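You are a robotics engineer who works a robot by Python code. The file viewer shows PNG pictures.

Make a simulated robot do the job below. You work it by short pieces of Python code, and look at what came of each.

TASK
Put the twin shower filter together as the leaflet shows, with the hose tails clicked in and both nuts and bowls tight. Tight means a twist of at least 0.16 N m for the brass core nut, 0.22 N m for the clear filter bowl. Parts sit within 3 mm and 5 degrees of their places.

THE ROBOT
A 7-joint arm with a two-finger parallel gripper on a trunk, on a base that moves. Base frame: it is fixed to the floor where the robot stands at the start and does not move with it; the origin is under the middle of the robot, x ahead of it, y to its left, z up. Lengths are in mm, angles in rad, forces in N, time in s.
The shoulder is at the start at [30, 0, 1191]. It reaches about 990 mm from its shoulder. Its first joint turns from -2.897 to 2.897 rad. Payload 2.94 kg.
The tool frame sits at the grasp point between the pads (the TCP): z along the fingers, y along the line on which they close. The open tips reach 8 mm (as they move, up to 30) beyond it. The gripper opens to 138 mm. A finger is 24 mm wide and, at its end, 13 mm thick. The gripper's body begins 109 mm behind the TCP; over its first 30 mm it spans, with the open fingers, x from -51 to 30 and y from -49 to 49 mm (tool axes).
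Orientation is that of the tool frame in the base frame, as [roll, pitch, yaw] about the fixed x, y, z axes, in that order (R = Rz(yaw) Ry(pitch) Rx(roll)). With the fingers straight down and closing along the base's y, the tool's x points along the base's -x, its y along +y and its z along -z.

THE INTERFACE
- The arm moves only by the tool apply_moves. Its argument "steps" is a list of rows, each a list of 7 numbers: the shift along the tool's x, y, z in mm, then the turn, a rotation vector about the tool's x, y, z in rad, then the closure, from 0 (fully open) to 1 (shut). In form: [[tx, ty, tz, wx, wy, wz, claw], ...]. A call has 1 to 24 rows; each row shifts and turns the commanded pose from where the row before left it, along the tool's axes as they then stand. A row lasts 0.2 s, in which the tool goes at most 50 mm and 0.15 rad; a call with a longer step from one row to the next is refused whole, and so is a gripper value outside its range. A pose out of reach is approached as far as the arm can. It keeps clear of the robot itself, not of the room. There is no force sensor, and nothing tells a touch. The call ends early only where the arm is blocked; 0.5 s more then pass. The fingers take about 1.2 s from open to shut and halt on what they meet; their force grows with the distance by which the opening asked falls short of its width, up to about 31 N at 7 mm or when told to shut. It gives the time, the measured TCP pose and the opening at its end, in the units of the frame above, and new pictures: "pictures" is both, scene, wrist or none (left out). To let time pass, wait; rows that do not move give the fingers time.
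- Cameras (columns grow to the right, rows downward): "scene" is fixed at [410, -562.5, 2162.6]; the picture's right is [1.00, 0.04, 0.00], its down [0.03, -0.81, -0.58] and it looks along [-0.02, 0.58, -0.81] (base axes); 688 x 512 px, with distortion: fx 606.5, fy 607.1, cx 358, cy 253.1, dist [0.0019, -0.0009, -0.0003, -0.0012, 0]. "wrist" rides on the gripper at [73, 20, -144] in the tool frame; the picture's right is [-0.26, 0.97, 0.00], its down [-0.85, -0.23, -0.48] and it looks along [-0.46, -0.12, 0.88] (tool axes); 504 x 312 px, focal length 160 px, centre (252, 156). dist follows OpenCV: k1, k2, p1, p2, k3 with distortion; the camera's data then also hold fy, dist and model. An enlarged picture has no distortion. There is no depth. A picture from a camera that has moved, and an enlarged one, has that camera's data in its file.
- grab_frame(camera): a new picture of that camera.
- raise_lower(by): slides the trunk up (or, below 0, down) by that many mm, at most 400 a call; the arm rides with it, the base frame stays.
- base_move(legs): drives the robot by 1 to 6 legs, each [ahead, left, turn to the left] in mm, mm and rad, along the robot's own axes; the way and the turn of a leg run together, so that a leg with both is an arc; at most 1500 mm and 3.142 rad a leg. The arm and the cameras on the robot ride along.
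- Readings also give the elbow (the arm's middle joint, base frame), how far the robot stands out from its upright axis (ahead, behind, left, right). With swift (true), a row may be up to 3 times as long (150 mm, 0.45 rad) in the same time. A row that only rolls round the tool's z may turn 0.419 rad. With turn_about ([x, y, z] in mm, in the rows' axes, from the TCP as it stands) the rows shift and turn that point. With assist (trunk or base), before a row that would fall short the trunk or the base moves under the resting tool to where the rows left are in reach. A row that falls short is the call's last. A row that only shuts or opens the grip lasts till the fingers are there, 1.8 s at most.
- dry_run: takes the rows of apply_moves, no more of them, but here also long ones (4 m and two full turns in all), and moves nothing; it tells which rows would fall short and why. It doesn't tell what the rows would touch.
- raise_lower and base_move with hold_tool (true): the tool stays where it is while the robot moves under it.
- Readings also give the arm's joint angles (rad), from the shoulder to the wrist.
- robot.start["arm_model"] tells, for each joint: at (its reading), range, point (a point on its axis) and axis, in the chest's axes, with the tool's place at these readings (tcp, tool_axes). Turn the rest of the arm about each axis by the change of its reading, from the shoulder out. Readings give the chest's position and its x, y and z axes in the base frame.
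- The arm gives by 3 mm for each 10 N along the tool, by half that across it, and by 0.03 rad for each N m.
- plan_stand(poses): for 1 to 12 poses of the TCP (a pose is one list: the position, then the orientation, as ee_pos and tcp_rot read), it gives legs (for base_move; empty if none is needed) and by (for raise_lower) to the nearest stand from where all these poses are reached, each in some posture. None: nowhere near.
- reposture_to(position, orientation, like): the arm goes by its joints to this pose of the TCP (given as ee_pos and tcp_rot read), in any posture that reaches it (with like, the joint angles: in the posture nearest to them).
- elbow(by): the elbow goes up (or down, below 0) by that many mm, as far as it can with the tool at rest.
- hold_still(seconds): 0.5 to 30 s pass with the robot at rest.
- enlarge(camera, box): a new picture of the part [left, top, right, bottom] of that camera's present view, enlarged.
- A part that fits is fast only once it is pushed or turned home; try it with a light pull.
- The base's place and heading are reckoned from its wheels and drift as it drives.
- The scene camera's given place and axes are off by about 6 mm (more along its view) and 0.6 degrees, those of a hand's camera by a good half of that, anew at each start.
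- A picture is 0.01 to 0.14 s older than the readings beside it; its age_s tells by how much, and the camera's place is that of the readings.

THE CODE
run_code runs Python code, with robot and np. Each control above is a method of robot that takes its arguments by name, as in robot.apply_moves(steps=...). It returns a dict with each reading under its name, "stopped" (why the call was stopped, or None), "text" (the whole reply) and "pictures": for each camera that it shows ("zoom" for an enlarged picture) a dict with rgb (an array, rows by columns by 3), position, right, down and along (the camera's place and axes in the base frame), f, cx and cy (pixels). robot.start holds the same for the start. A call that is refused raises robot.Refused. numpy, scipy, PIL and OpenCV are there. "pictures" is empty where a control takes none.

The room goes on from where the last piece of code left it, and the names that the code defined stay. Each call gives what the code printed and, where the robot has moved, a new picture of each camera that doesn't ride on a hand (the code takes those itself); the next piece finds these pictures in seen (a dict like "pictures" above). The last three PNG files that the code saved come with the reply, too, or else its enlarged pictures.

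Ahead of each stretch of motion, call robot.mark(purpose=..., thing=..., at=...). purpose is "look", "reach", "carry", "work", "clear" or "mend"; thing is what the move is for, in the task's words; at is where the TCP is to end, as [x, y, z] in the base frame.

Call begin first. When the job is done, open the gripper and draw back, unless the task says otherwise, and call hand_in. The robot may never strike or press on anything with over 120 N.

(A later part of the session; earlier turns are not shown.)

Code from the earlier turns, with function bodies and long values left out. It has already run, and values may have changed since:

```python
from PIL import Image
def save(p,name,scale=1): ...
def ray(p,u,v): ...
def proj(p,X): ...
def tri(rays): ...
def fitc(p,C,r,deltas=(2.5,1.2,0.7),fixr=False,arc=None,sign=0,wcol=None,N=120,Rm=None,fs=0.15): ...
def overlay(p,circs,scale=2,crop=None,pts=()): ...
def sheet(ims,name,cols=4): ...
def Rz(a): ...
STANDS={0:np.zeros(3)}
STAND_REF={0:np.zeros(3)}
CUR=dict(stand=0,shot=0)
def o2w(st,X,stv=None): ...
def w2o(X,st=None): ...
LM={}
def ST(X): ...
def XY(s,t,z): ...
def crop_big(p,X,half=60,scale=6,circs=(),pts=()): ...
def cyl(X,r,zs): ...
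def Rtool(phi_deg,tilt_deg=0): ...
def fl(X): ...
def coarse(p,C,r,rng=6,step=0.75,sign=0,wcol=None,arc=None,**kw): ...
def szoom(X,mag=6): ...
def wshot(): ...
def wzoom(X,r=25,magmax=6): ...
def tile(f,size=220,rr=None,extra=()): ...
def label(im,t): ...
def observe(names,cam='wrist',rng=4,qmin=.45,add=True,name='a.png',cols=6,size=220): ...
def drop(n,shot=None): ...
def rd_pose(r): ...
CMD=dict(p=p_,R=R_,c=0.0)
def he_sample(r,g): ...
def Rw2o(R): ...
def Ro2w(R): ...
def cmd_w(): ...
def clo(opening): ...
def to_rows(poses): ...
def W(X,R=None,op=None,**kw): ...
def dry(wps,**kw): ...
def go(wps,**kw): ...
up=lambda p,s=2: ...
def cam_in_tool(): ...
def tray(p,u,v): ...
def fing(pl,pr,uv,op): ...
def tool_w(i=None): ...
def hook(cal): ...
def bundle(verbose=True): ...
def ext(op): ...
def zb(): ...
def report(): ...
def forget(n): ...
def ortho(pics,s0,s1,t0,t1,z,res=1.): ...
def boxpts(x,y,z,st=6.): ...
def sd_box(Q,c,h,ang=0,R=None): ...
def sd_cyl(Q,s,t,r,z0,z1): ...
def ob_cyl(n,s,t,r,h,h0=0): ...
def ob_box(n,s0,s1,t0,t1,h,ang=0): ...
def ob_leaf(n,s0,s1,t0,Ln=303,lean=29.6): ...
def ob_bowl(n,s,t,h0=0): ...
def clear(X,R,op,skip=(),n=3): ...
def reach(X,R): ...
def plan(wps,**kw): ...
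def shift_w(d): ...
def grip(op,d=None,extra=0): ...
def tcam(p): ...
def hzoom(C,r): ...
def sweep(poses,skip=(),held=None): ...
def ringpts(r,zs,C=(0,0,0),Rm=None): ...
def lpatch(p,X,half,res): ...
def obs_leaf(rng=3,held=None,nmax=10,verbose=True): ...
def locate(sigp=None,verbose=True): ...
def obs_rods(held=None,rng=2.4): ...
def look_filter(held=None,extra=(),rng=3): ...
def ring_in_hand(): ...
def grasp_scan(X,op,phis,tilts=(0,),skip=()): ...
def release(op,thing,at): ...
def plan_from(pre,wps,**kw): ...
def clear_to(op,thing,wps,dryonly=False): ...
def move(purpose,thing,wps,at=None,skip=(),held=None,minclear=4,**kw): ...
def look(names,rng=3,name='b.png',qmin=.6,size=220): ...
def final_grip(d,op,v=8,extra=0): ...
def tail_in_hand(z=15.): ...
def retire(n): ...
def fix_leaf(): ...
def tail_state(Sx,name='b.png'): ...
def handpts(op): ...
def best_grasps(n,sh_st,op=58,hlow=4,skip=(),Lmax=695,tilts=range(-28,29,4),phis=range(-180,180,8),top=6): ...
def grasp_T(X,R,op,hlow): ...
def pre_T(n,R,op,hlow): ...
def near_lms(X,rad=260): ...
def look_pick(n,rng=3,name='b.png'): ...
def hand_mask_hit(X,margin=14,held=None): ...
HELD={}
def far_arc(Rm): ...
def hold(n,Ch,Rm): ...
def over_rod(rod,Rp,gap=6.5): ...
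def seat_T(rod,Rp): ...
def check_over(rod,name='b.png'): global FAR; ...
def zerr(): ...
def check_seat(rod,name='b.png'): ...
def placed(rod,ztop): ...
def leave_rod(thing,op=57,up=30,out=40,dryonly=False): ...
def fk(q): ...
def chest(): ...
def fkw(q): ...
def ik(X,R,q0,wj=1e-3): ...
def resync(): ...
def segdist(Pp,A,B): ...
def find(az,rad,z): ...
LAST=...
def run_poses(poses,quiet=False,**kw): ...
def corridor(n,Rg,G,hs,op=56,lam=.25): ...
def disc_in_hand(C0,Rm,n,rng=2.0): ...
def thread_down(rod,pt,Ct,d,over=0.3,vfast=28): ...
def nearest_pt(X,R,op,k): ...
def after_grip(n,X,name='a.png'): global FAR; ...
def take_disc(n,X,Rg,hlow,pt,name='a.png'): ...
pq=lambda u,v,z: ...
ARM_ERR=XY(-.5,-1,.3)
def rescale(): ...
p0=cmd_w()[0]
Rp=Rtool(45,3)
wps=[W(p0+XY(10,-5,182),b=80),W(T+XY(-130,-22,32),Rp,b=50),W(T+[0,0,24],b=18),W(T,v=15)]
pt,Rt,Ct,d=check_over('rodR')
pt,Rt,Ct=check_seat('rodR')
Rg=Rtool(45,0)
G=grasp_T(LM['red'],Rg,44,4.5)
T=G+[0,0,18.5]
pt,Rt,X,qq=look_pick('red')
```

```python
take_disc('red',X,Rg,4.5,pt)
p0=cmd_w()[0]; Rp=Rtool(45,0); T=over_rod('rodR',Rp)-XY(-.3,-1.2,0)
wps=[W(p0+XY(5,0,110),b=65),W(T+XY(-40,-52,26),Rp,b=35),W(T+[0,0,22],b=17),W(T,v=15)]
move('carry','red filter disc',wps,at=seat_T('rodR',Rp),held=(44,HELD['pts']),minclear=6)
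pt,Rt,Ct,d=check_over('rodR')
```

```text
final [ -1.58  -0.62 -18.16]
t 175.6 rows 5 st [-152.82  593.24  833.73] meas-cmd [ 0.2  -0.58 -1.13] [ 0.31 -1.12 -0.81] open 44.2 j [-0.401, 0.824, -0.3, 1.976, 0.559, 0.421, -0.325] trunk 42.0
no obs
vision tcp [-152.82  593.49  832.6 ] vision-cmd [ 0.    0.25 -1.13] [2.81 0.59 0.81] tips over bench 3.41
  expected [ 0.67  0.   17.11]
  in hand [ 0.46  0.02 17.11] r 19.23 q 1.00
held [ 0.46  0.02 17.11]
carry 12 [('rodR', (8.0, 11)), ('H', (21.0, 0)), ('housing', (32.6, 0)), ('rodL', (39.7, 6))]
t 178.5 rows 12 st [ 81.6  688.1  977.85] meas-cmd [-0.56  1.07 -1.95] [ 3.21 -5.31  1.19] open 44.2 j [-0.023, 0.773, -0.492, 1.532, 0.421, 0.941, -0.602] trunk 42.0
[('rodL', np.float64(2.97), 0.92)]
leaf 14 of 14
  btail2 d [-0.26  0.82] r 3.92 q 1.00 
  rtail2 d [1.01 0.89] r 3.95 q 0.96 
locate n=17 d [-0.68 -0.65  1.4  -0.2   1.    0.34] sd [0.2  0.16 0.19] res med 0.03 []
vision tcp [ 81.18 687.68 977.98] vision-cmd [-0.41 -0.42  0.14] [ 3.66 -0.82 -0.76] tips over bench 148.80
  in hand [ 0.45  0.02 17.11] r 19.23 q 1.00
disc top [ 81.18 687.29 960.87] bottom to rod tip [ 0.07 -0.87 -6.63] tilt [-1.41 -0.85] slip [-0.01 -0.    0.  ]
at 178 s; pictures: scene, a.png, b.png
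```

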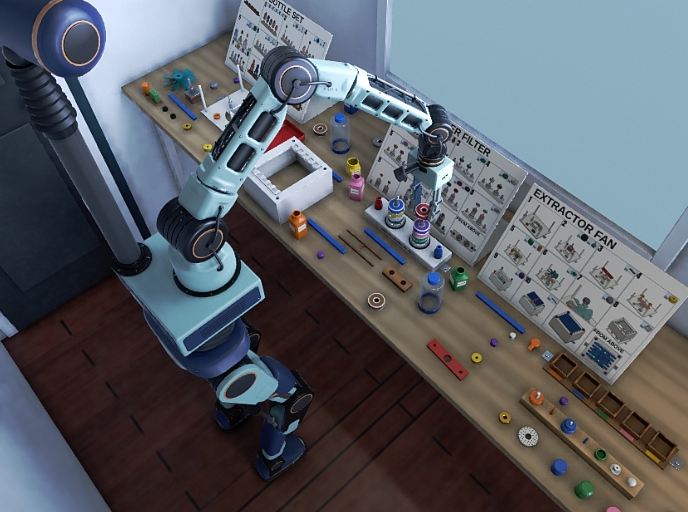

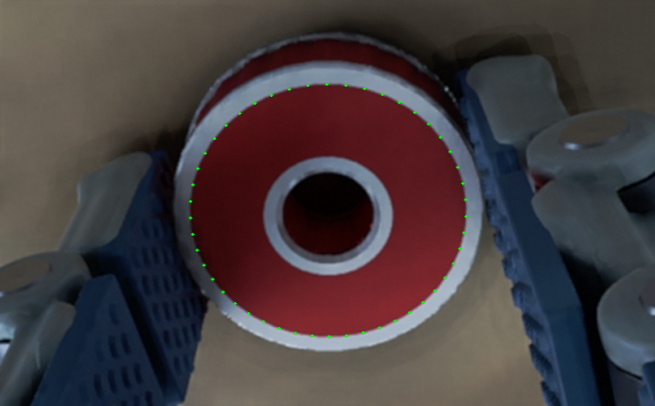

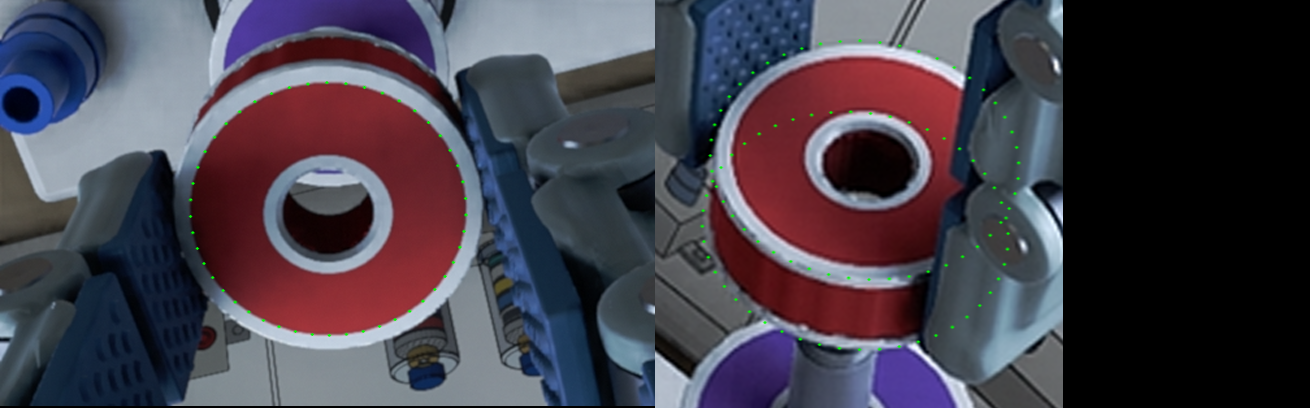

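```python
rescale(); Ct=pt+Rt@HELD['Ch']; d=LM['rodR']-(Ct-[0,0,16]); print(ST(d))
ok=thread_down('rodR',pt,Ct,d); pt,Rt,Ct=check_seat('rodR')
```

```text
in hand [ 0.45  0.02 17.11] r 19.23 q 1.00
rescaled [-0.01 -0.12 18.2 ]
[-0.04 -1.32 -5.55]
t 179.8 rows 5 st [ 81.55 686.78 933.  ] meas-cmd [ 0.31 -0.15 -0.8 ] [-0.41 -0.43 -0.81] open 44.2 j [0.0, 0.838, -0.456, 1.552, 0.449, 0.855, -0.623] trunk 42.0
[('rodL', np.float64(2.94), 0.83), ('rodR', np.float64(3.02), 1.0)]
leaf 13 of 13
  btail2 d [-0.9  -0.74] r 3.95 q 1.00 
  rtail2 d [ 0.47 -1.02] r 3.99 q 0.94 
locate n=17 d [ 0.38  0.26  1.23 -0.34 -0.51 -1.67] sd [0.14 0.11 0.14] res med 0.03 []
vision tcp [ 81.14 685.75 933.54] vision-cmd [-0.41 -1.03  0.55] [ 2.76 -0.31 -1.27] tips over bench 104.36
  in hand [-0.05 -0.13 18.2 ] r 19.38 q 1.00
disc top [ 81.27 685.81 915.35] expected z 915.60 off axis [-0.01 -0.63]
at 180 s; pictures: scene, b.png
```

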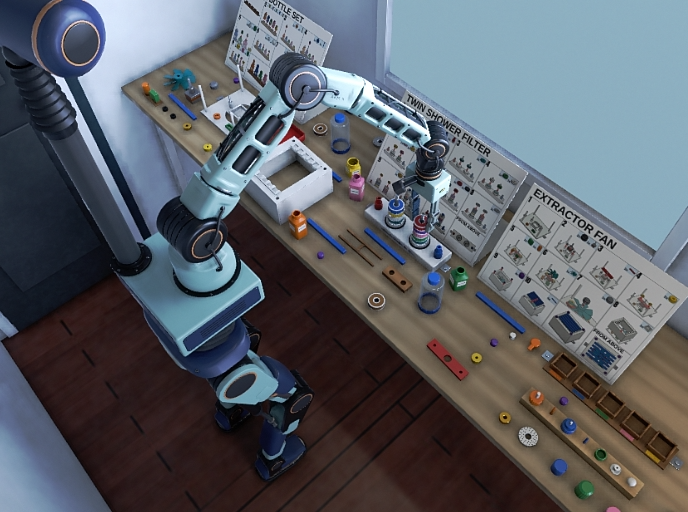

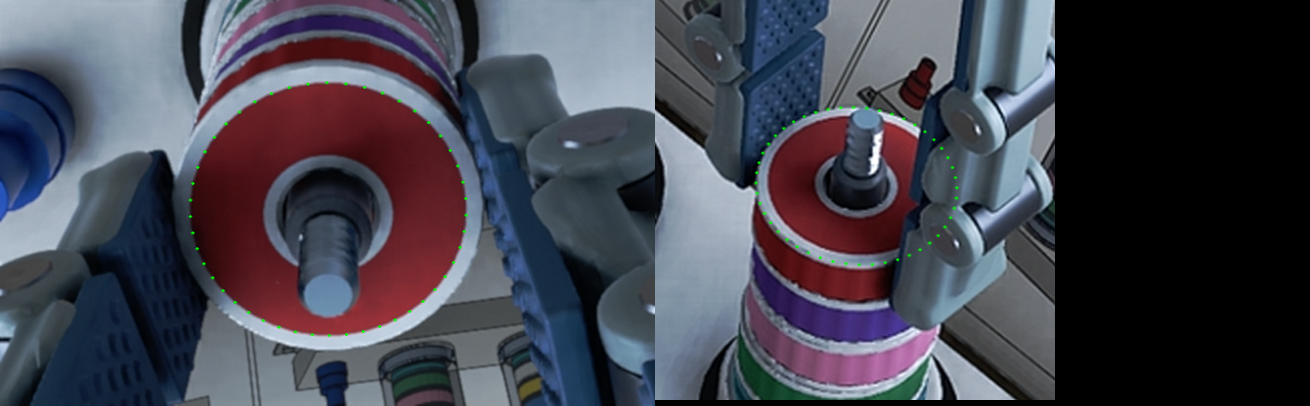

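```python
placed('rodR',915.4); leave_rod('red filter disc',op=56,up=26,out=30)
Rg=Rtool(86,0); G=grasp_T(LM['black'],Rg,44,4.5); T=G+[0,0,18.5]
move('reach','black filter disc',[W(XY(50,610,990),b=30),W(G+XY(-12,-4,158),Rg,b=55),W(T-ARM_ERR,v=24)],at=G,minclear=8)
pt,Rt,X,qq=look_pick('black')
```

```text
clear 5 [('stackR', (0.6, 0)), ('rodR', (16.6, 0)), ('stackL', (31.8, 0)), ('rodL', (38.1, 0))]
t 181.5 rows 5 st [ 81.55 656.78 973.  ] meas-cmd [ 0.57  1.2  -2.  ] [ 1.03 -1.82 -0.81] open 55.3 j [-0.037, 0.717, -0.508, 1.662, 0.431, 0.873, -0.649] trunk 42.0
reach 21 [('black', (9.3, 20)), ('housing', (17.9, 20)), ('tray', (20.7, 20)), ('rodR', (29.7, 0))]
t 186.2 rows 21 st [-482.28  525.46  851.89] meas-cmd [ 0.65 -0.32 -0.19] [-0.03 -0.59 -1.39] open 55.3 j [-0.967, 0.918, -0.202, 1.606, 0.267, 0.644, -0.089] trunk 42.0
  black d [ 1.   -0.94] r 19.27 q 1.00 
  ynut2 d [ 1.63 -1.33] r 3.27 q 0.78 
locate n=2 d [-0.1   1.17  0.36  0.42  0.14 -0.36] sd [0.28 0.32 0.59] res med 0.23 [('ynut2', 0.43)]
vision tcp [-482.39  525.    852.49] vision-cmd [-0.11 -0.45  0.6 ] [ 0.93 -1.24  0.47] tips over bench 24.02
black seen [-482.77  524.48  815.51] map [-482.78  524.46  815.51] q 1.00
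at 186 s; pictures: scene, b.png
```

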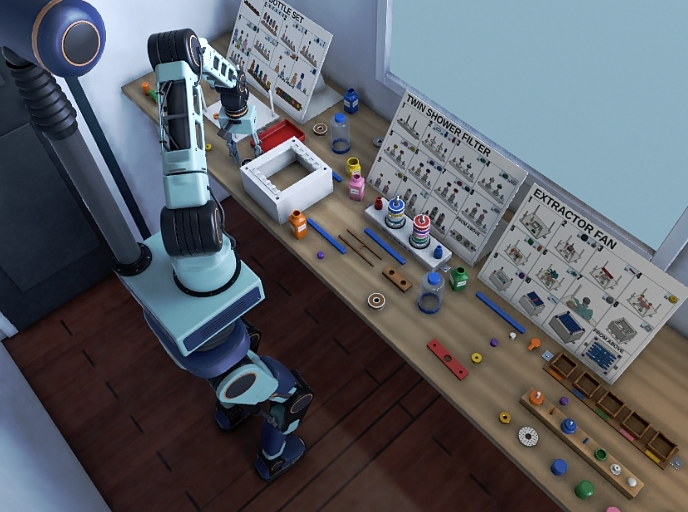

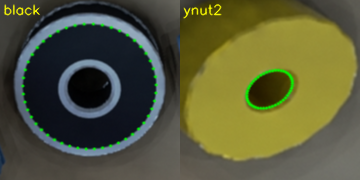

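```python
take_disc('black',X,Rg,4.5,pt); rescale()
p0=cmd_w()[0]; Rp=Rtool(50,0); T=over_rod('rodL',Rp)-XY(-.3,-1.2,.3)
wps=[W(p0+XY(-10,0,165),b=50),W(T+XY(-70,-28,26),Rp,b=40),W(T+[0,0,22],b=17),W(T,v=15)]
move('carry','black filter disc',wps,at=seat_T('rodL',Rp),held=(44,HELD['pts']),minclear=6)
pt,Rt,Ct,d=check_over('rodL')
```

```text
final [ -0.38  -0.52 -19.1 ]
t 188.3 rows 5 st [-482.66  524.94  832.79] meas-cmd [ 0.38  1.83 -0.89] [-0.03 -0.59  0.61] open 43.7 j [-0.96, 0.96, -0.192, 1.59, 0.271, 0.616, -0.091] trunk 42.0
  ynut2 d [-0.51 -0.46] r 3.30 q 0.95 
locate n=1 d [ 0.47  0.15 -0.21 -0.01 -0.15 -0.12] sd [0.55 0.62 0.72] res med 0.01 []
vision tcp [-482.09  525.64  834.11] vision-cmd [0.57 0.71 1.31] [ 0.39 -0.65 -1.01] tips over bench 4.90
  expected [ 0.43  0.   18.6 ]
  in hand [ 0.71 -0.25 18.6 ] r 19.42 q 1.00
held [ 0.71 -0.25 18.6 ]
  in hand [ 0.7  -0.25 18.6 ] r 19.43 q 1.00
rescaled [ 0.82 -0.21 18.33]
carry 18 [('rodL', (7.7, 17)), ('housing', (23.0, 0)), ('tray', (23.4, 0)), ('stackL', (45.0, 17))]
t 192.4 rows 18 st [-12.83 689.   978.8 ] meas-cmd [-0.39  1.42 -3.9 ] [ 2.4  -6.57 -0.09] open 43.7 j [-0.18, 0.717, -0.45, 1.621, 0.375, 0.883, -0.503] trunk 42.0
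[('rodR', np.float64(3.02), 0.82)]
leaf 10 of 10
  btail2 d [ 0.18 -0.58] r 3.97 q 1.00 
  rtail2 d [ 0.97 -0.38] r 4.04 q 0.97 
locate n=13 d [-0.27  0.78  0.88 -0.25  0.36  0.7 ] sd [0.18 0.21 0.15] res med 0.06 [('lf21', 0.73), ('lf22', 0.8)]
vision tcp [-13.04 689.56 975.88] vision-cmd [-0.21  0.56 -2.92] [ 4.91 -2.62 -0.78] tips over bench 146.68
  in hand [ 0.82 -0.21 18.33] r 19.40 q 1.00
disc top [-12.71 688.85 957.55] bottom to rod tip [-0.17 -1.92 -3.28] tilt [-1.87 -4.97] slip [ 0. -0.  0.]
at 192 s; pictures: scene, a.png, b.png
```

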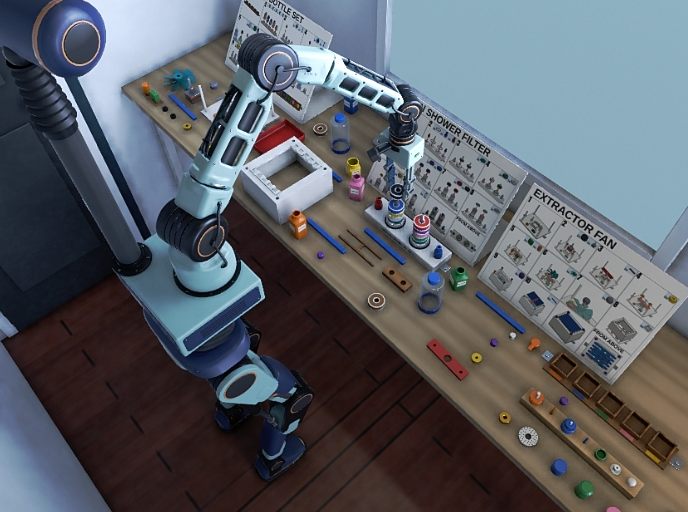

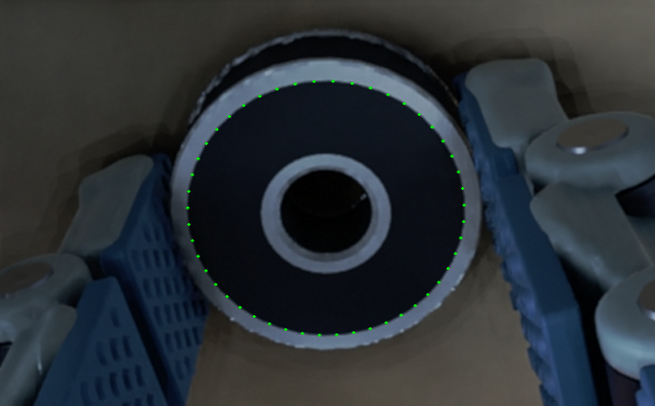

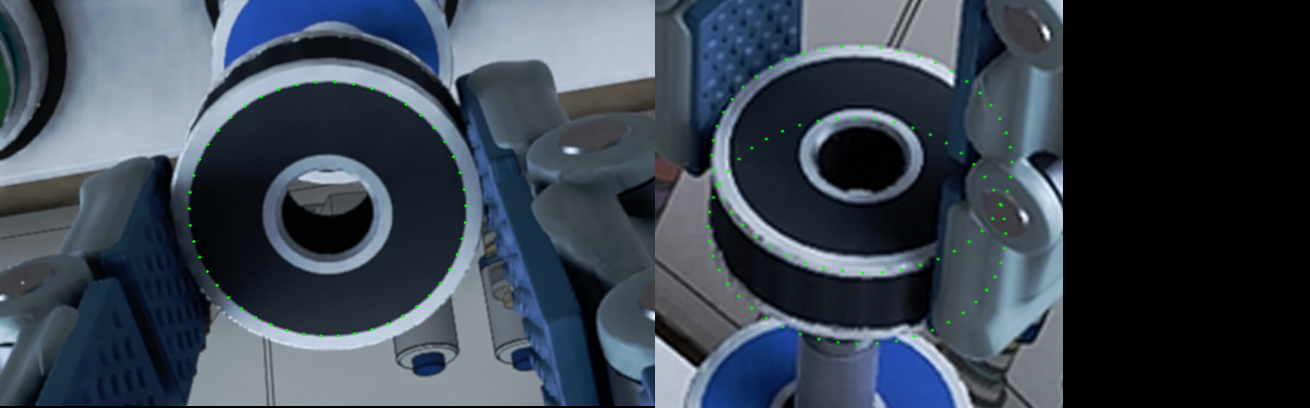

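```python
ok=thread_down('rodL',pt,Ct,d*[.8,.75,1]); pt,Rt,Ct=check_seat('rodL')
print(ST(LM['strB']),ST(LM['strA']),ST(LM['nutA']),ST(LM['nutB']))
for tl in (13,15,17):
    for phi in (44,52,60,68):
        R=Rtool(phi,tl); Tg=grasp_T(LM['strB'],R,44,2.8); print(phi,tl,'L %.0f'%reach(Tg,R),clear(Tg,R,56,['strB']))
for tl in (18,20,22):
    for phi in (-30,-15,0):
        R=Rtool(phi,tl); Tg=grasp_T(LM['strA'],R,44,2.8); print(phi,tl,'L %.0f'%reach(Tg,R),clear(Tg,R,56,['strA']))
```

```text
t 194.0 rows 6 st [-13.01 687.51 933.04] meas-cmd [-0.94  0.8  -1.84] [ 3.33 -0.65 -0.07] open 43.7 j [-0.173, 0.791, -0.44, 1.635, 0.431, 0.812, -0.543] trunk 42.0
[('rodL', np.float64(3.03), 0.95), ('rodR', np.float64(3.03), 1.0)]
leaf 11 of 11
  btail2 d [-0.6  -0.64] r 4.00 q 1.00 
  rtail2 d [ 0.8  -0.62] r 4.11 q 0.93 
locate n=15 d [-0.5   0.68  1.09 -0.25 -1.27 -0.38] sd [0.14 0.14 0.13] res med 0.07 [('lf21', 0.75), ('lf22', 0.81)]
vision tcp [-13.64 687.85 933.26] vision-cmd [-0.63  0.34  0.22] [ 1.09  1.22 -0.79] tips over bench 104.05
  in hand [ 0.82 -0.22 18.33] r 19.40 q 1.00
disc top [-13.38 687.08 914.92] expected z 915.50 off axis [-0.53  0.07]
[-280.87  890.04  808.09] [619.91 479.   808.09] [556.63 473.52 812.97] [-752.32  484.26  812.96]
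44 13 L 700 [('bowlB', 24.7), ('window', 35.5), ('leaf', 39.8)]
52 13 L 698 [('bowlB', 28.0), ('leaf', 32.1), ('window', 33.3)]
60 13 L 697 [('leaf', 24.1), ('bowlB', 29.8), ('window', 30.9)]
68 13 L 698 [('leaf', 16.8), ('window', 28.9), ('bowlB', 34.2)]
44 15 L 691 [('bowlB', 22.9), ('leaf', 39.7), ('window', 40.2)]
52 15 L 688 [('bowlB', 24.8), ('leaf', 31.7), ('window', 38.1)]
60 15 L 688 [('leaf', 23.2), ('bowlB', 27.4), ('window', 35.5)]
68 15 L 689 [('leaf', 14.9), ('bowlB', 32.8), ('window', 33.3)]
44 17 L 682 [('bowlB', 21.2), ('leaf', 39.8), ('window', 45.0)]
52 17 L 679 [('bowlB', 21.6), ('leaf', 31.3), ('window', 42.8)]
60 17 L 679 [('leaf', 22.2), ('bowlB', 25.2), ('window', 40.1)]
68 17 L 680 [('leaf', 13.5), ('bowlB', 31.7), ('window', 37.7)]
-30 18 L 698 [('rack', 1.9), ('nutA', 40.2), ('bcap', 56.2)]
-15 18 L 697 [('rack', 5.2), ('nutA', 31.6), ('bcap', 46.9)]
0 18 L 703 [('rack', 11.7), ('nutA', 22.7), ('bcap', 37.8)]
-30 20 L 689 [('rack', 2.1), ('nutA', 39.5), ('bcap', 56.1)]
-15 20 L 688 [('rack', 5.7), ('nutA', 31.1), ('bcap', 46.8)]
0 20 L 695 [('rack', 12.3), ('nutA', 22.3), ('bcap', 37.7)]
-30 22 L 680 [('rack', 2.5), ('nutA', 38.6), ('bcap', 56.3)]
-15 22 L 679 [('rack', 6.4), ('nutA', 30.3), ('bcap', 47.1)]
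0 22 L 686 [('rack', 13.1), ('nutA', 21.5), ('bcap', 37.9)]
at 194 s; pictures: scene, b.png
```

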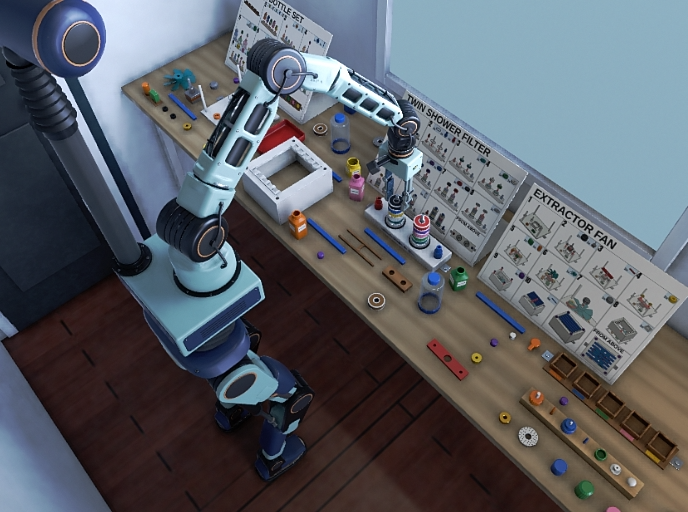

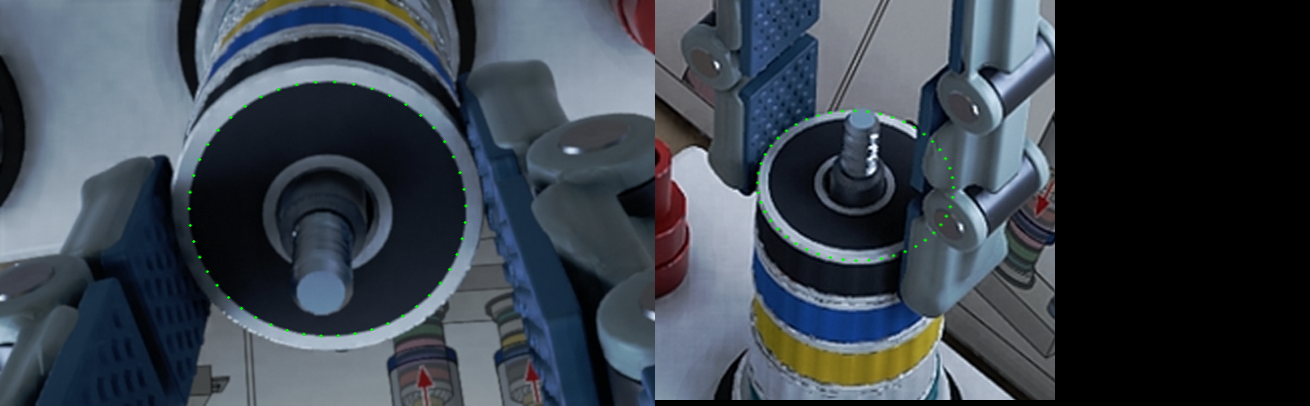

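```python
placed('rodL',915.1); leave_rod('black filter disc',op=56,up=28,out=22)
Rg=Rtool(50,14); G=grasp_T(LM['strB'],Rg,44,2.8); T=G+[0,0,13]; ARM_ERR=XY(0,-.5,0)
move('reach','strainer plate',[W(XY(-35,650,1012),b=25),W(XY(-255,740,1030),Rg,b=70),W(G+XY(-4,-12,160),b=50),W(T-ARM_ERR,v=26)],at=G,minclear=7)
pt,Rt,X,qq=look_pick('strB'); save(CUR['w'],'w.png',2)
```

```text
clear 5 [('stackL', (0.7, 0)), ('rodL', (17.2, 0)), ('stackR', (27.9, 0)), ('rodR', (37.0, 0))]
t 195.7 rows 5 st [-11.1  665.59 975.04] meas-cmd [-2.03  0.69 -2.14] [ 2.08 -2.2   0.92] open 56.4 j [-0.201, 0.672, -0.469, 1.721, 0.389, 0.841, -0.534] trunk 42.0
reach 17 [('strB', (11.2, 16)), ('rodL', (25.6, 0)), ('leaf', (34.2, 16)), ('stackL', (35.5, 0))]
t 199.5 rows 17 st [-280.55  886.89  847.01] meas-cmd [-2.92  1.93 -1.71] [-3.63  2.42  4.83] open 56.4 j [-0.393, 1.393, -0.374, 0.642, 0.387, 0.911, 0.066] trunk 42.0
  strB d [-0.6 -0.1] r 21.71 q 0.96 
locate n=1 d [ 0.43 -0.36  0.07 -0.07 -0.11 -0.08] sd [0.49 0.43 0.85] res med 0.01 []
vision tcp [-282.48  887.3   845.92] vision-cmd [-1.93  0.41 -1.09] [-3.69  0.93  5.5 ] tips over bench 18.38
strB seen [-280.88  890.03  808.09] map [-280.87  890.04  808.09] q 0.96
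at 199 s; pictures: scene, b.png, w.png
```

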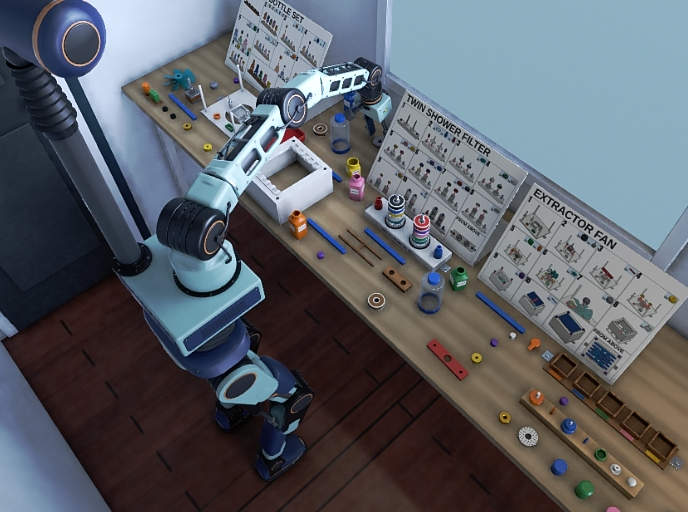

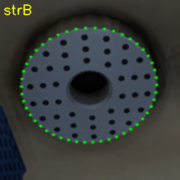

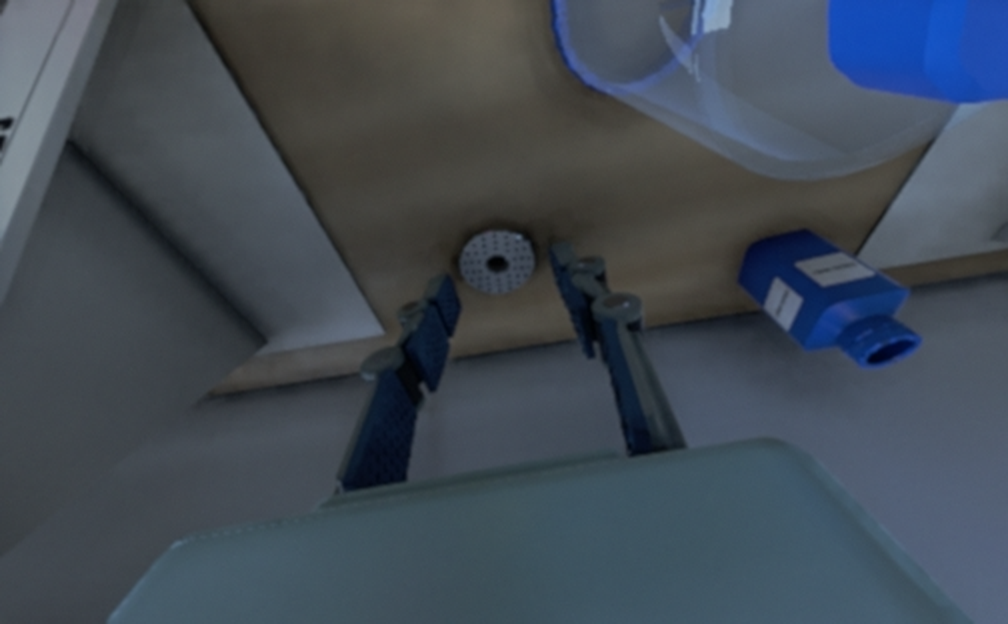

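```python
take_disc('strB',X,Rg,3.3,pt)
p=szoom(LM['strB_old'],6); Image.fromarray(crop_big(p,LM['strB_old'],90,4)).save('b.png')
```

```text
final [  1.91  -0.91 -11.71]
t 201.5 rows 4 st [-278.64  885.98  835.31] meas-cmd [-1.6  -0.02 -0.81] [-2.24  2.55  2.07] open 42.3 j [-0.389, 1.407, -0.368, 0.648, 0.387, 0.894, 0.063] trunk 42.0
no obs
vision tcp [-281.22  885.97  834.28] vision-cmd [-2.58 -0.01 -1.02] [-6.27  0.48  2.72] tips over bench 5.86
  expected [ 2.27  0.   26.4 ]
  in hand [ 1.2  -0.06 26.66] r 21.73 q 0.74
held [ 1.2  -0.06 26.66]
at 202 s; pictures: scene, a.png, b.png
```

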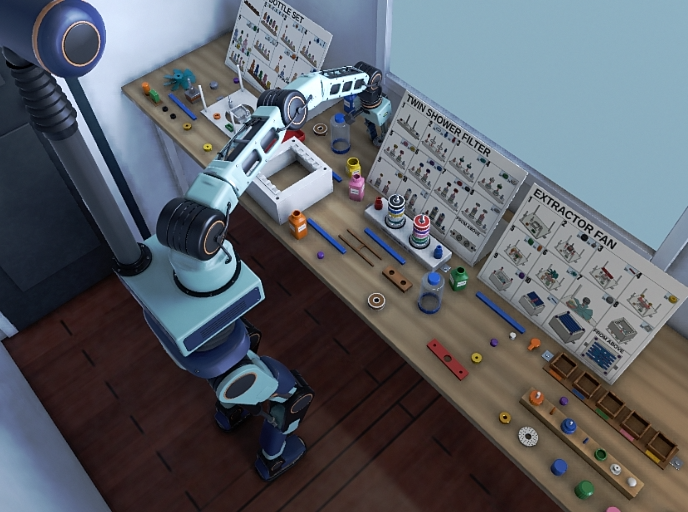

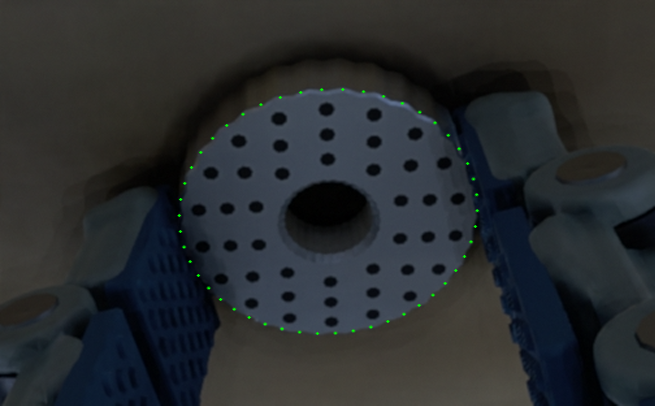

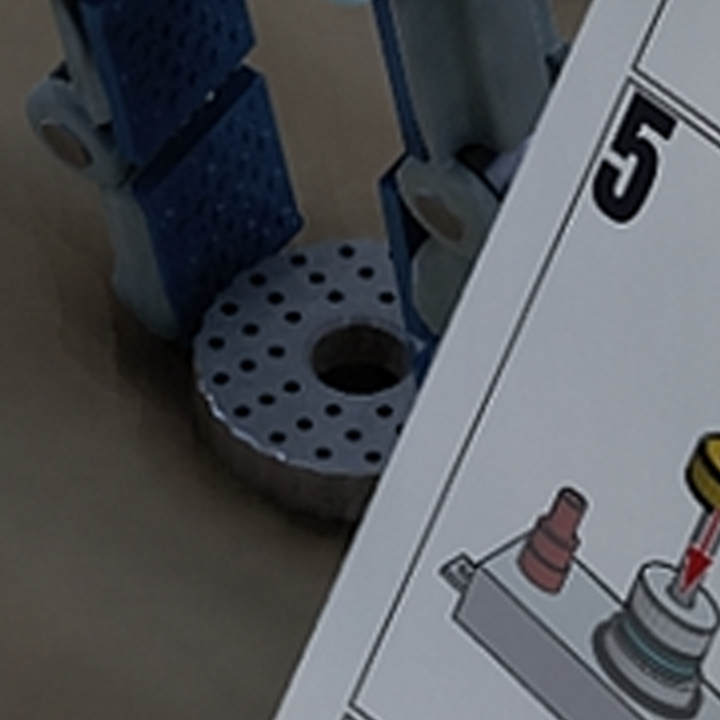

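```python
p0=cmd_w()[0]; Rp=Rtool(45,14); T=over_rod('rodL',Rp,gap=8)-XY(-.5,-.5,-.5)
wps=[W(p0+XY(0,0,25),b=10,v=14),W(p0+XY(-4,-12,160),b=50),W(XY(-245,735,1022),Rp,b=65),W(T+XY(-70,0,28),b=40),W(T+[0,0,22],b=16),W(T,v=15)]
move('carry','strainer plate',wps,at=seat_T('rodL',Rp),held=(44,HELD['pts']),minclear=6)
pt,Rt,Ct,d=check_over('rodL')
def both_views(Ct,r,**kw):
    p=szoom(Ct,6); fs_=fitc(p,Ct,r,**kw); q=wzoom(Ct,r+6); fw=fitc(q,Ct,r,**kw)
    X,e=tri([ray(p,*proj(p,fs_['C'])),ray(q,*proj(q,fw['C']))]); print('scene',ST(fs_['C']),round(fs_['r'],2),round(fs_['q'],2),'wrist',ST(fw['C']),round(fw['r'],2),round(fw['q'],2),'tri',ST(X),np.round(e,2)); return X,fs_,fw
Xt,fs_,fw=both_views(Ct,21.6,deltas=(1.5,.9,.5)); sheet([tile(fs_,450),tile(fw,450)],'a.png',2)
```

```text
carry 16 [('rodL', (10.0, 15)), ('bowlB', (31.5, 0)), ('stackL', (31.5, 15)), ('leaf', (32.2, 0))]
t 205.3 rows 16 st [-12.41 682.23 980.92] meas-cmd [ 0.63  2.25 -0.92] [-0.6  -1.57  1.8 ] open 42.3 j [-0.152, 0.557, -0.389, 1.899, 0.492, 0.527, -0.567] trunk 42.0
[('rodR', np.float64(3.07), 1.0)]
leaf 11 of 12
  btail2 d [0.88 0.54] r 3.97 q 1.00 
  rtail2 d [1.96 0.53] r 4.10 q 0.94 
locate n=14 d [-1.94  0.28  1.19  0.66  0.25  0.32] sd [0.18 0.2  0.16] res med 0.07 [('lf22', 0.8)]
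vision tcp [-12.74 682.53 981.56] vision-cmd [-0.33  0.3   0.63] [-1.1  -1.87  0.71] tips over bench 153.17
  in hand [ 1.16  0.04 26.67] r 21.60 q 0.64
disc top [-12.73 687.82 955.39] bottom to rod tip [-0.14 -0.85 -9.13] tilt [-2.9 -5.1] slip [-0.04  0.1   0.01]
scene [-12.54 687.68 955.39] 21.9 0.44 wrist [-12.78 687.88 955.39] 21.7 0.71 tri [-12.74 687.97 955.12] [0.09 0.09]
at 205 s; pictures: scene, b.png, a.png
```

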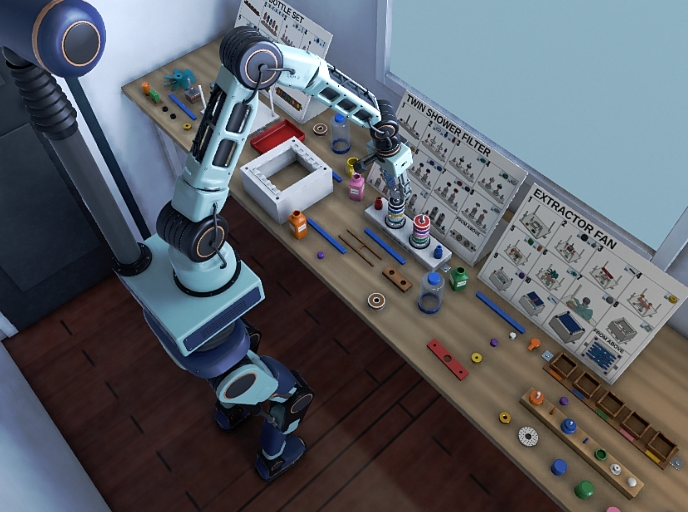

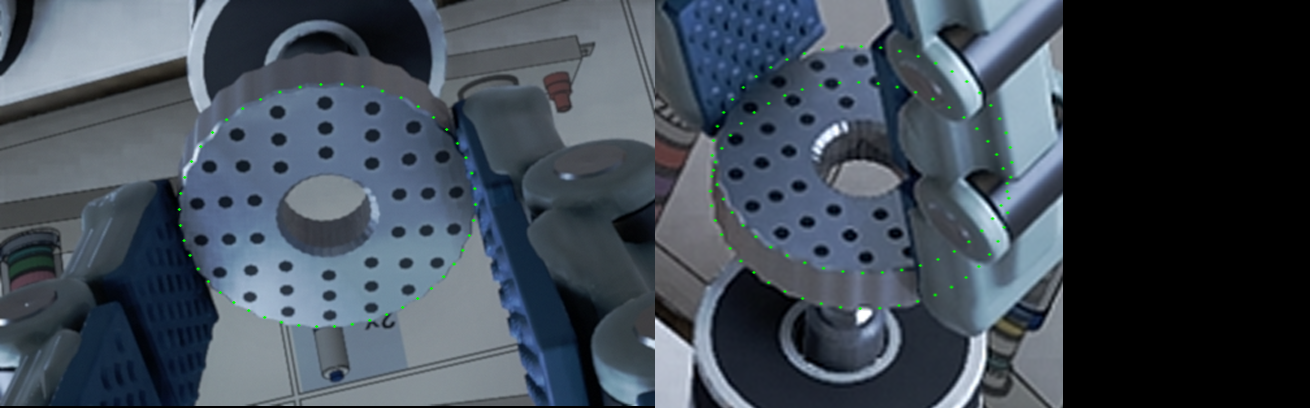

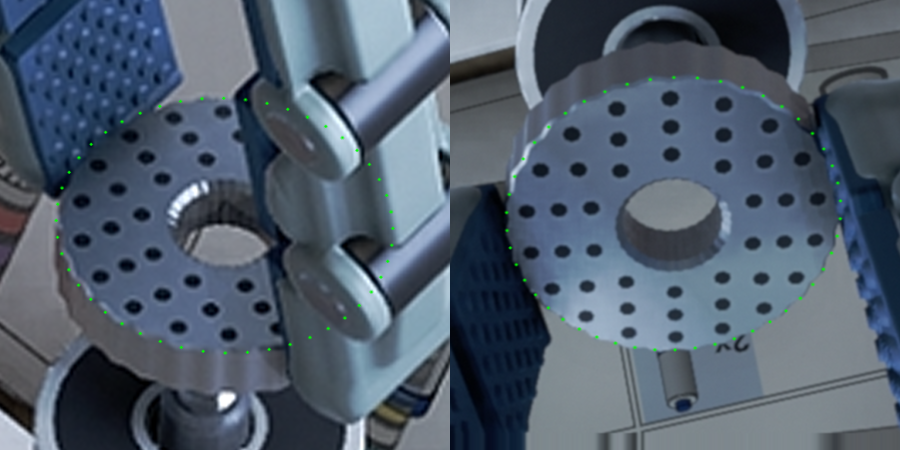

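```python
ok=thread_down('rodL',pt,Ct-[0,0,.2],d+XY(0,-.1,0)); pt,Rt,Ct=check_seat('rodL')
```

```text
t 206.2 rows 4 st [-12.55 681.27 948.66] meas-cmd [-0.87  1.01  0.54] [-1.18 -5.05  0.07] open 42.3 j [-0.11, 0.607, -0.333, 1.922, 0.534, 0.443, -0.611] trunk 42.0
[('rodL', np.float64(2.96), 0.75), ('rodR', np.float64(3.08), 0.98)]
leaf 10 of 11
  btail2 d [ 0.21 -0.4 ] r 4.00 q 1.00 
  rtail2 d [ 0.23 -0.3 ] r 4.06 q 0.97 
locate n=14 d [ 0.29  0.69  0.16 -1.19  0.98  0.19] sd [0.14 0.14 0.14] res med 0.04 [('lf22', 0.89)]
vision tcp [-13.26 680.77 950.35] vision-cmd [-0.7  -0.5   1.69] [ 4.42 -4.2   0.63] tips over bench 122.00
  in hand [ 1.14  0.01 26.67] r 21.49 q 0.71
disc top [-13.09 686.17 924.22] expected z 923.10 off axis [-0.24 -0.84]
at 206 s; pictures: scene, b.png
```

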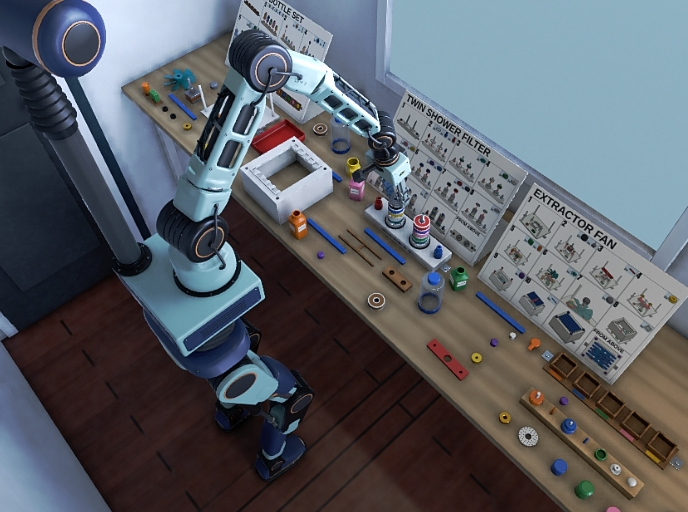

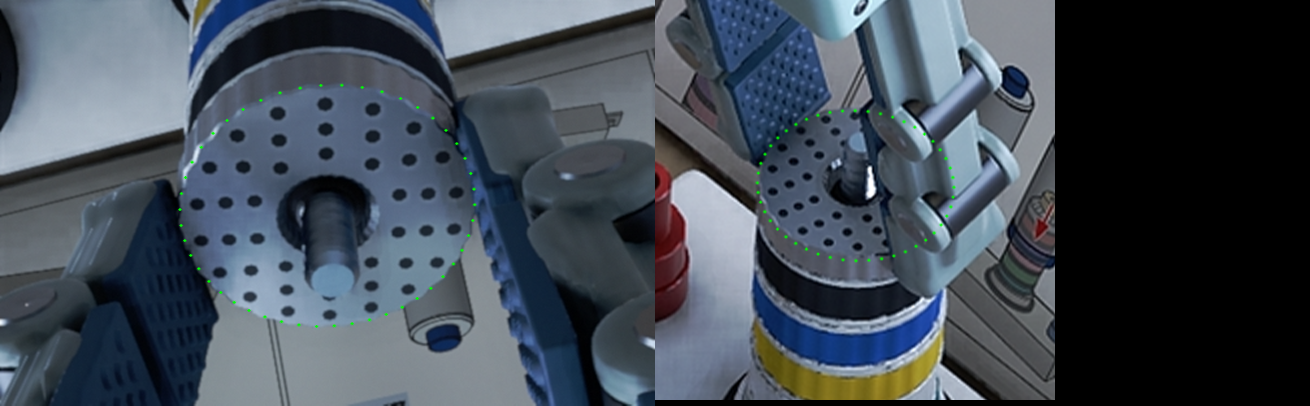

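```python
placed('rodL',924.0); p0=cmd_w()[0]
clear_to(56,'strainer plate',[W(p0+[0,0,26],b=14),W(p0+XY(0,-28,62))])
bundle()
def side_step(left,thing,at,ahead=0.):
    global LAST
    b0=np.array(LAST['robot x, y, heading']); old=CUR['stand']; robot.mark(purpose='reach',thing=thing,at=fl(w2o(at)))
    r=robot.base_move(legs=[[float(ahead),float(left),0.]]); LAST=r; print(r['text']); b1=np.array(r['robot x, y, heading'])
    Rd=Rz(b1[2]-b0[2]); CMD['p']=Rd@(CMD['p']-[b0[0],b0[1],0])+[b1[0],b1[1],0]; CMD['R']=Rd@CMD['R']
    n=old+1; ref=np.array([b1[0],b1[1],0]); STAND_REF[n]=ref; STANDS[n]=np.r_[(o2w(old,ref)-ref)[:2],STANDS[old][2]]; CUR['stand']=n
    print('meas-cmd',rd_pose(r)[0]-CMD['p'],'base st',ST(o2w(n,ref)))
side_step(-115,'strainer plate',LM['strA']+[0,0,24])
def register():
    wshot(); he_sample(LAST,CUR['w']); r=obs_leaf(9,None,nmax=14,verbose=True); observe(['btail2','rtail2','brownA'],rng=7,name='b.png',qmin=.8); bundle(); obs_rods(); obs_leaf(3,None,nmax=20,verbose=False); bundle(); return report()
register()
```

```text
clear 5 [('stackL', (0.5, 0)), ('rodL', (17.0, 0)), ('stackR', (31.2, 0)), ('rodR', (40.2, 0))]
t 208.0 rows 5 st [ -12.55  653.27 1010.66] meas-cmd [-1.06  0.86 -1.86] [0.83 1.35 0.58] open 56.7 j [-0.206, 0.447, -0.452, 1.99, 0.468, 0.548, -0.565] trunk 42.0
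cost 160.9 n 573 wrist [1.92 1.17 2.56] [-3.51 -6.58  2.56] stand [  0.49   0.22 -17.15] shot d [ 0.51  0.61 -0.05 -1.11  1.08  0.4 ]
 worst [('bsock', 'scene', 0.76), ('rodR', 1, 0.66), ('bsock', 1, 0.52), ('rodL', 1, 0.46), ('nutA', 1, 0.37)]
time_s: 209.5
ee_pos: [529.7, 398.9, 1008.9]
tcp_rot: [3.137, 0.243, -2.336]
opening: 56.7
joint angles: [-0.204, 0.447, -0.452, 1.99, 0.468, 0.55, -0.567]
elbow: [242.7, 241.2, 1500.6]
trunk travel left (down, up): [-412.0, 42.0]
robot x, y, heading: [108.1, 74.8, 0.8]
stands out: [546.0, 283.0, 283.0, 283.0]
chest position: [110.0, 73.1, 1192.1]
chest axes: [[0.6962, 0.7178, 0.0], [-0.7178, 0.6962, 0.0011], [0.0008, -0.0007, 1.0]]
meas-cmd [ 1.41 -2.18 -1.76] base st [ 23.79 127.9    0.  ]
[('lf0', 0.97, 0.3, 0.0), ('lf1', 0.89, 0.3, 0.1), ('lf2', 0.95, 0.2, 0.1), ('lf4', 0.88, 0.3, 0.1), ('lf5', 0.91, 0.2, 0.0), ('lf6', 0.89, 0.2, 0.1), ('lf10', 0.34, 'X'), ('lf11', 0.85, -0.2, 0.2), ('lf15', 0.91, 0.3, -0.0), ('lf16', 0.92, 0.3, -0.0), ('lf17', 0.93, 0.2, 0.0), ('lf21', 0.93, -0.1, 0.0), ('lf23', 0.96, 0.3, -0.1), ('lf26', 0.95, -0.1, -0.1)]
  btail2 d [-0.07  0.17] r 3.90 q 0.99 
  rtail2 d [0.24 0.16] r 3.93 q 0.93 
cost 161.6 n 588 wrist [1.92 1.17 2.56] [-3.5  -6.57  2.56] stand [ -1.18  -1.28 -17.36] shot d [-0.   -0.    0.35 -0.18  0.11 -0.02]
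 worst [('bsock', 'scene', 0.76), ('rodR', 1, 0.66), ('bsock', 1, 0.52), ('rodL', 1, 0.46), ('nutA', 1, 0.37)]
[('rodL', np.float64(2.97), 1.0), ('rodR', np.float64(3.03), 0.88)]
cost 162.2 n 595 wrist [1.92 1.17 2.56] [-3.49 -6.57  2.55] stand [ -1.15  -1.13 -17.41] shot d [-0.   -0.    0.47 -0.62  0.32 -0.02]
 worst [('bsock', 'scene', 0.77), ('rodR', 1, 0.66), ('bsock', 1, 0.52), ('rodL', 1, 0.45), ('nutA', 1, 0.37)]
vision tcp [ 102.08  651.93 1009.8 ] vision-cmd [ 2.96 -2.39 -0.87] [-0.69  2.97 -0.88] tips over bench 182.34
at 210 s; pictures: scene, b.png
```

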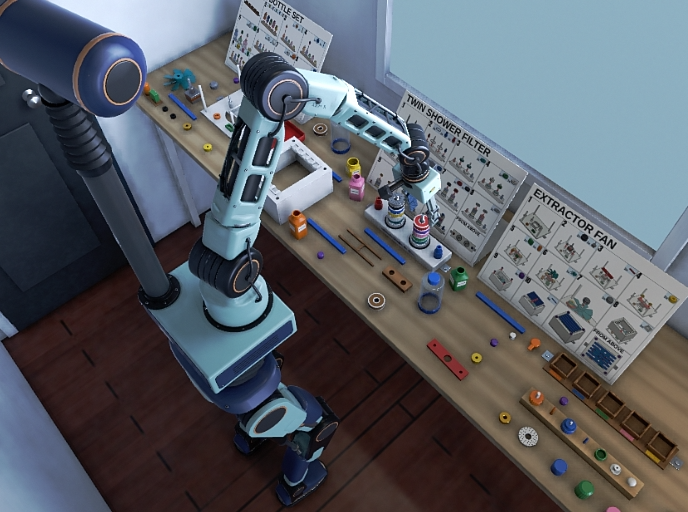

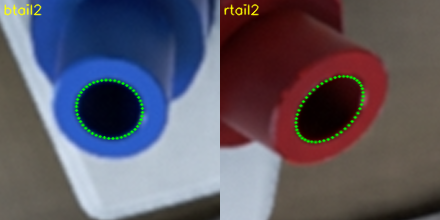

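```python
CMD['p']=shift_w(XY(3.3,-1.8,0))
for phi in (-10,0,10,20,30,45,60,75):
    R=Rtool(phi,0); Tg=grasp_T(LM['strA'],R,44,3); print(phi,'L %.0f'%reach(Tg,R),clear(Tg,R,55,['strA']))
p=szoom(XY(600,500,815),6); Image.fromarray(overlay(p,cyl(XY(712,478,0),17,[zb(),zb()+30]),1.5,pts=[XY(s,t,zb()+h) for s in (560,660) for t in (532,572) for h in (0,20)])).save('a.png')
```

```text
-10 L 681 [('rack', 3.9), ('nutA', 30.2), ('bcap', 44.1)]
0 L 681 [('rack', 7.6), ('nutA', 23.7), ('bcap', 36.2)]
10 L 681 [('rack', 12.8), ('nutA', 17.1), ('bcap', 29.7)]
20 L 681 [('nutA', 11.7), ('rack', 19.2), ('bcap', 25.2)]
30 L 681 [('nutA', 8.9), ('bcap', 23.8), ('rack', 26.7)]
45 L 681 [('nutA', 10.3), ('bcap', 25.8), ('rack', 39.3)]
60 L 681 [('nutA', 9.4), ('bcap', 23.7), ('rack', 26.7)]
75 L 681 [('nutA', 10.2), ('rack', 15.9), ('bcap', 27.5)]
at 210 s; pictures: a.png
```

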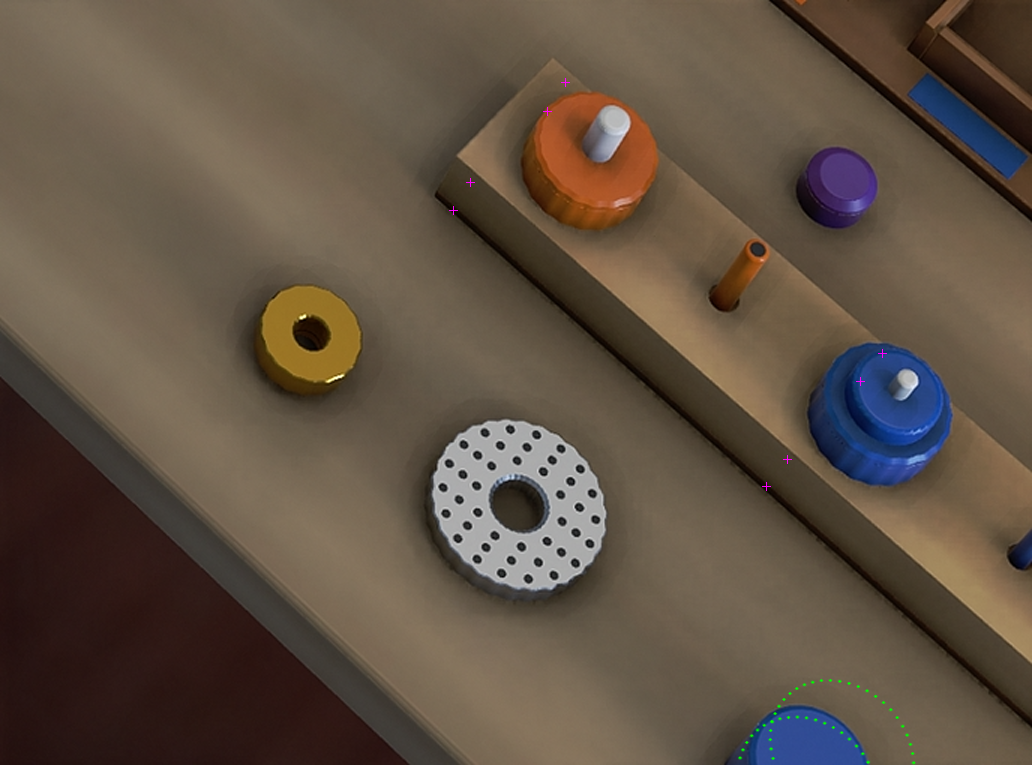

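```python
ob_box('rack',554,960,532,572,30); ob_box('rackitems',565,940,536,570,78); ob_cyl('bcap',710,470,17,32)
Rg=Rtool(14,0); G=grasp_T(LM['strA'],Rg,44,3.2); T=G+[0,0,13]; ARM_ERR=XY(-.4,-.7,0)
move('reach','strainer plate',[W(G+XY(-25,0,160),Rg,b=90),W(T-ARM_ERR,v=26)],at=G,minclear=7)
pt,Rt,X,qq=look_pick('strA')
```

```text
reach 19 [('strA', (11.0, 18)), ('nutA', (15.7, 18)), ('rackitems', (18.2, 18)), ('rack', (20.8, 18))]
t 213.8 rows 19 st [620.41 479.45 845.35] meas-cmd [-1.43  4.14 -1.45] [-0.46  4.02 -3.16] open 56.7 j [0.881, 1.346, -0.513, 0.78, 0.56, 1.122, -0.731] trunk 42.0
  strA d [-0.36  1.18] r 21.85 q 0.99 
  ynut d [-0.89  1.54] r 3.33 q 0.90 
  nutA d [-0.52  1.35] r 4.81 q 0.93 
locate n=3 d [-0.45 -1.12 -0.41 -0.39  0.03  0.36] sd [0.24 0.22 0.27] res med 0.07 []
vision tcp [619.59 482.36 843.96] vision-cmd [-0.82  2.92 -1.39] [-1.3   5.11 -4.15] tips over bench 15.66
strA seen [620.01 478.68 808.06] map [620.01 478.75 808.06] q 0.99
at 214 s; pictures: scene, b.png
```

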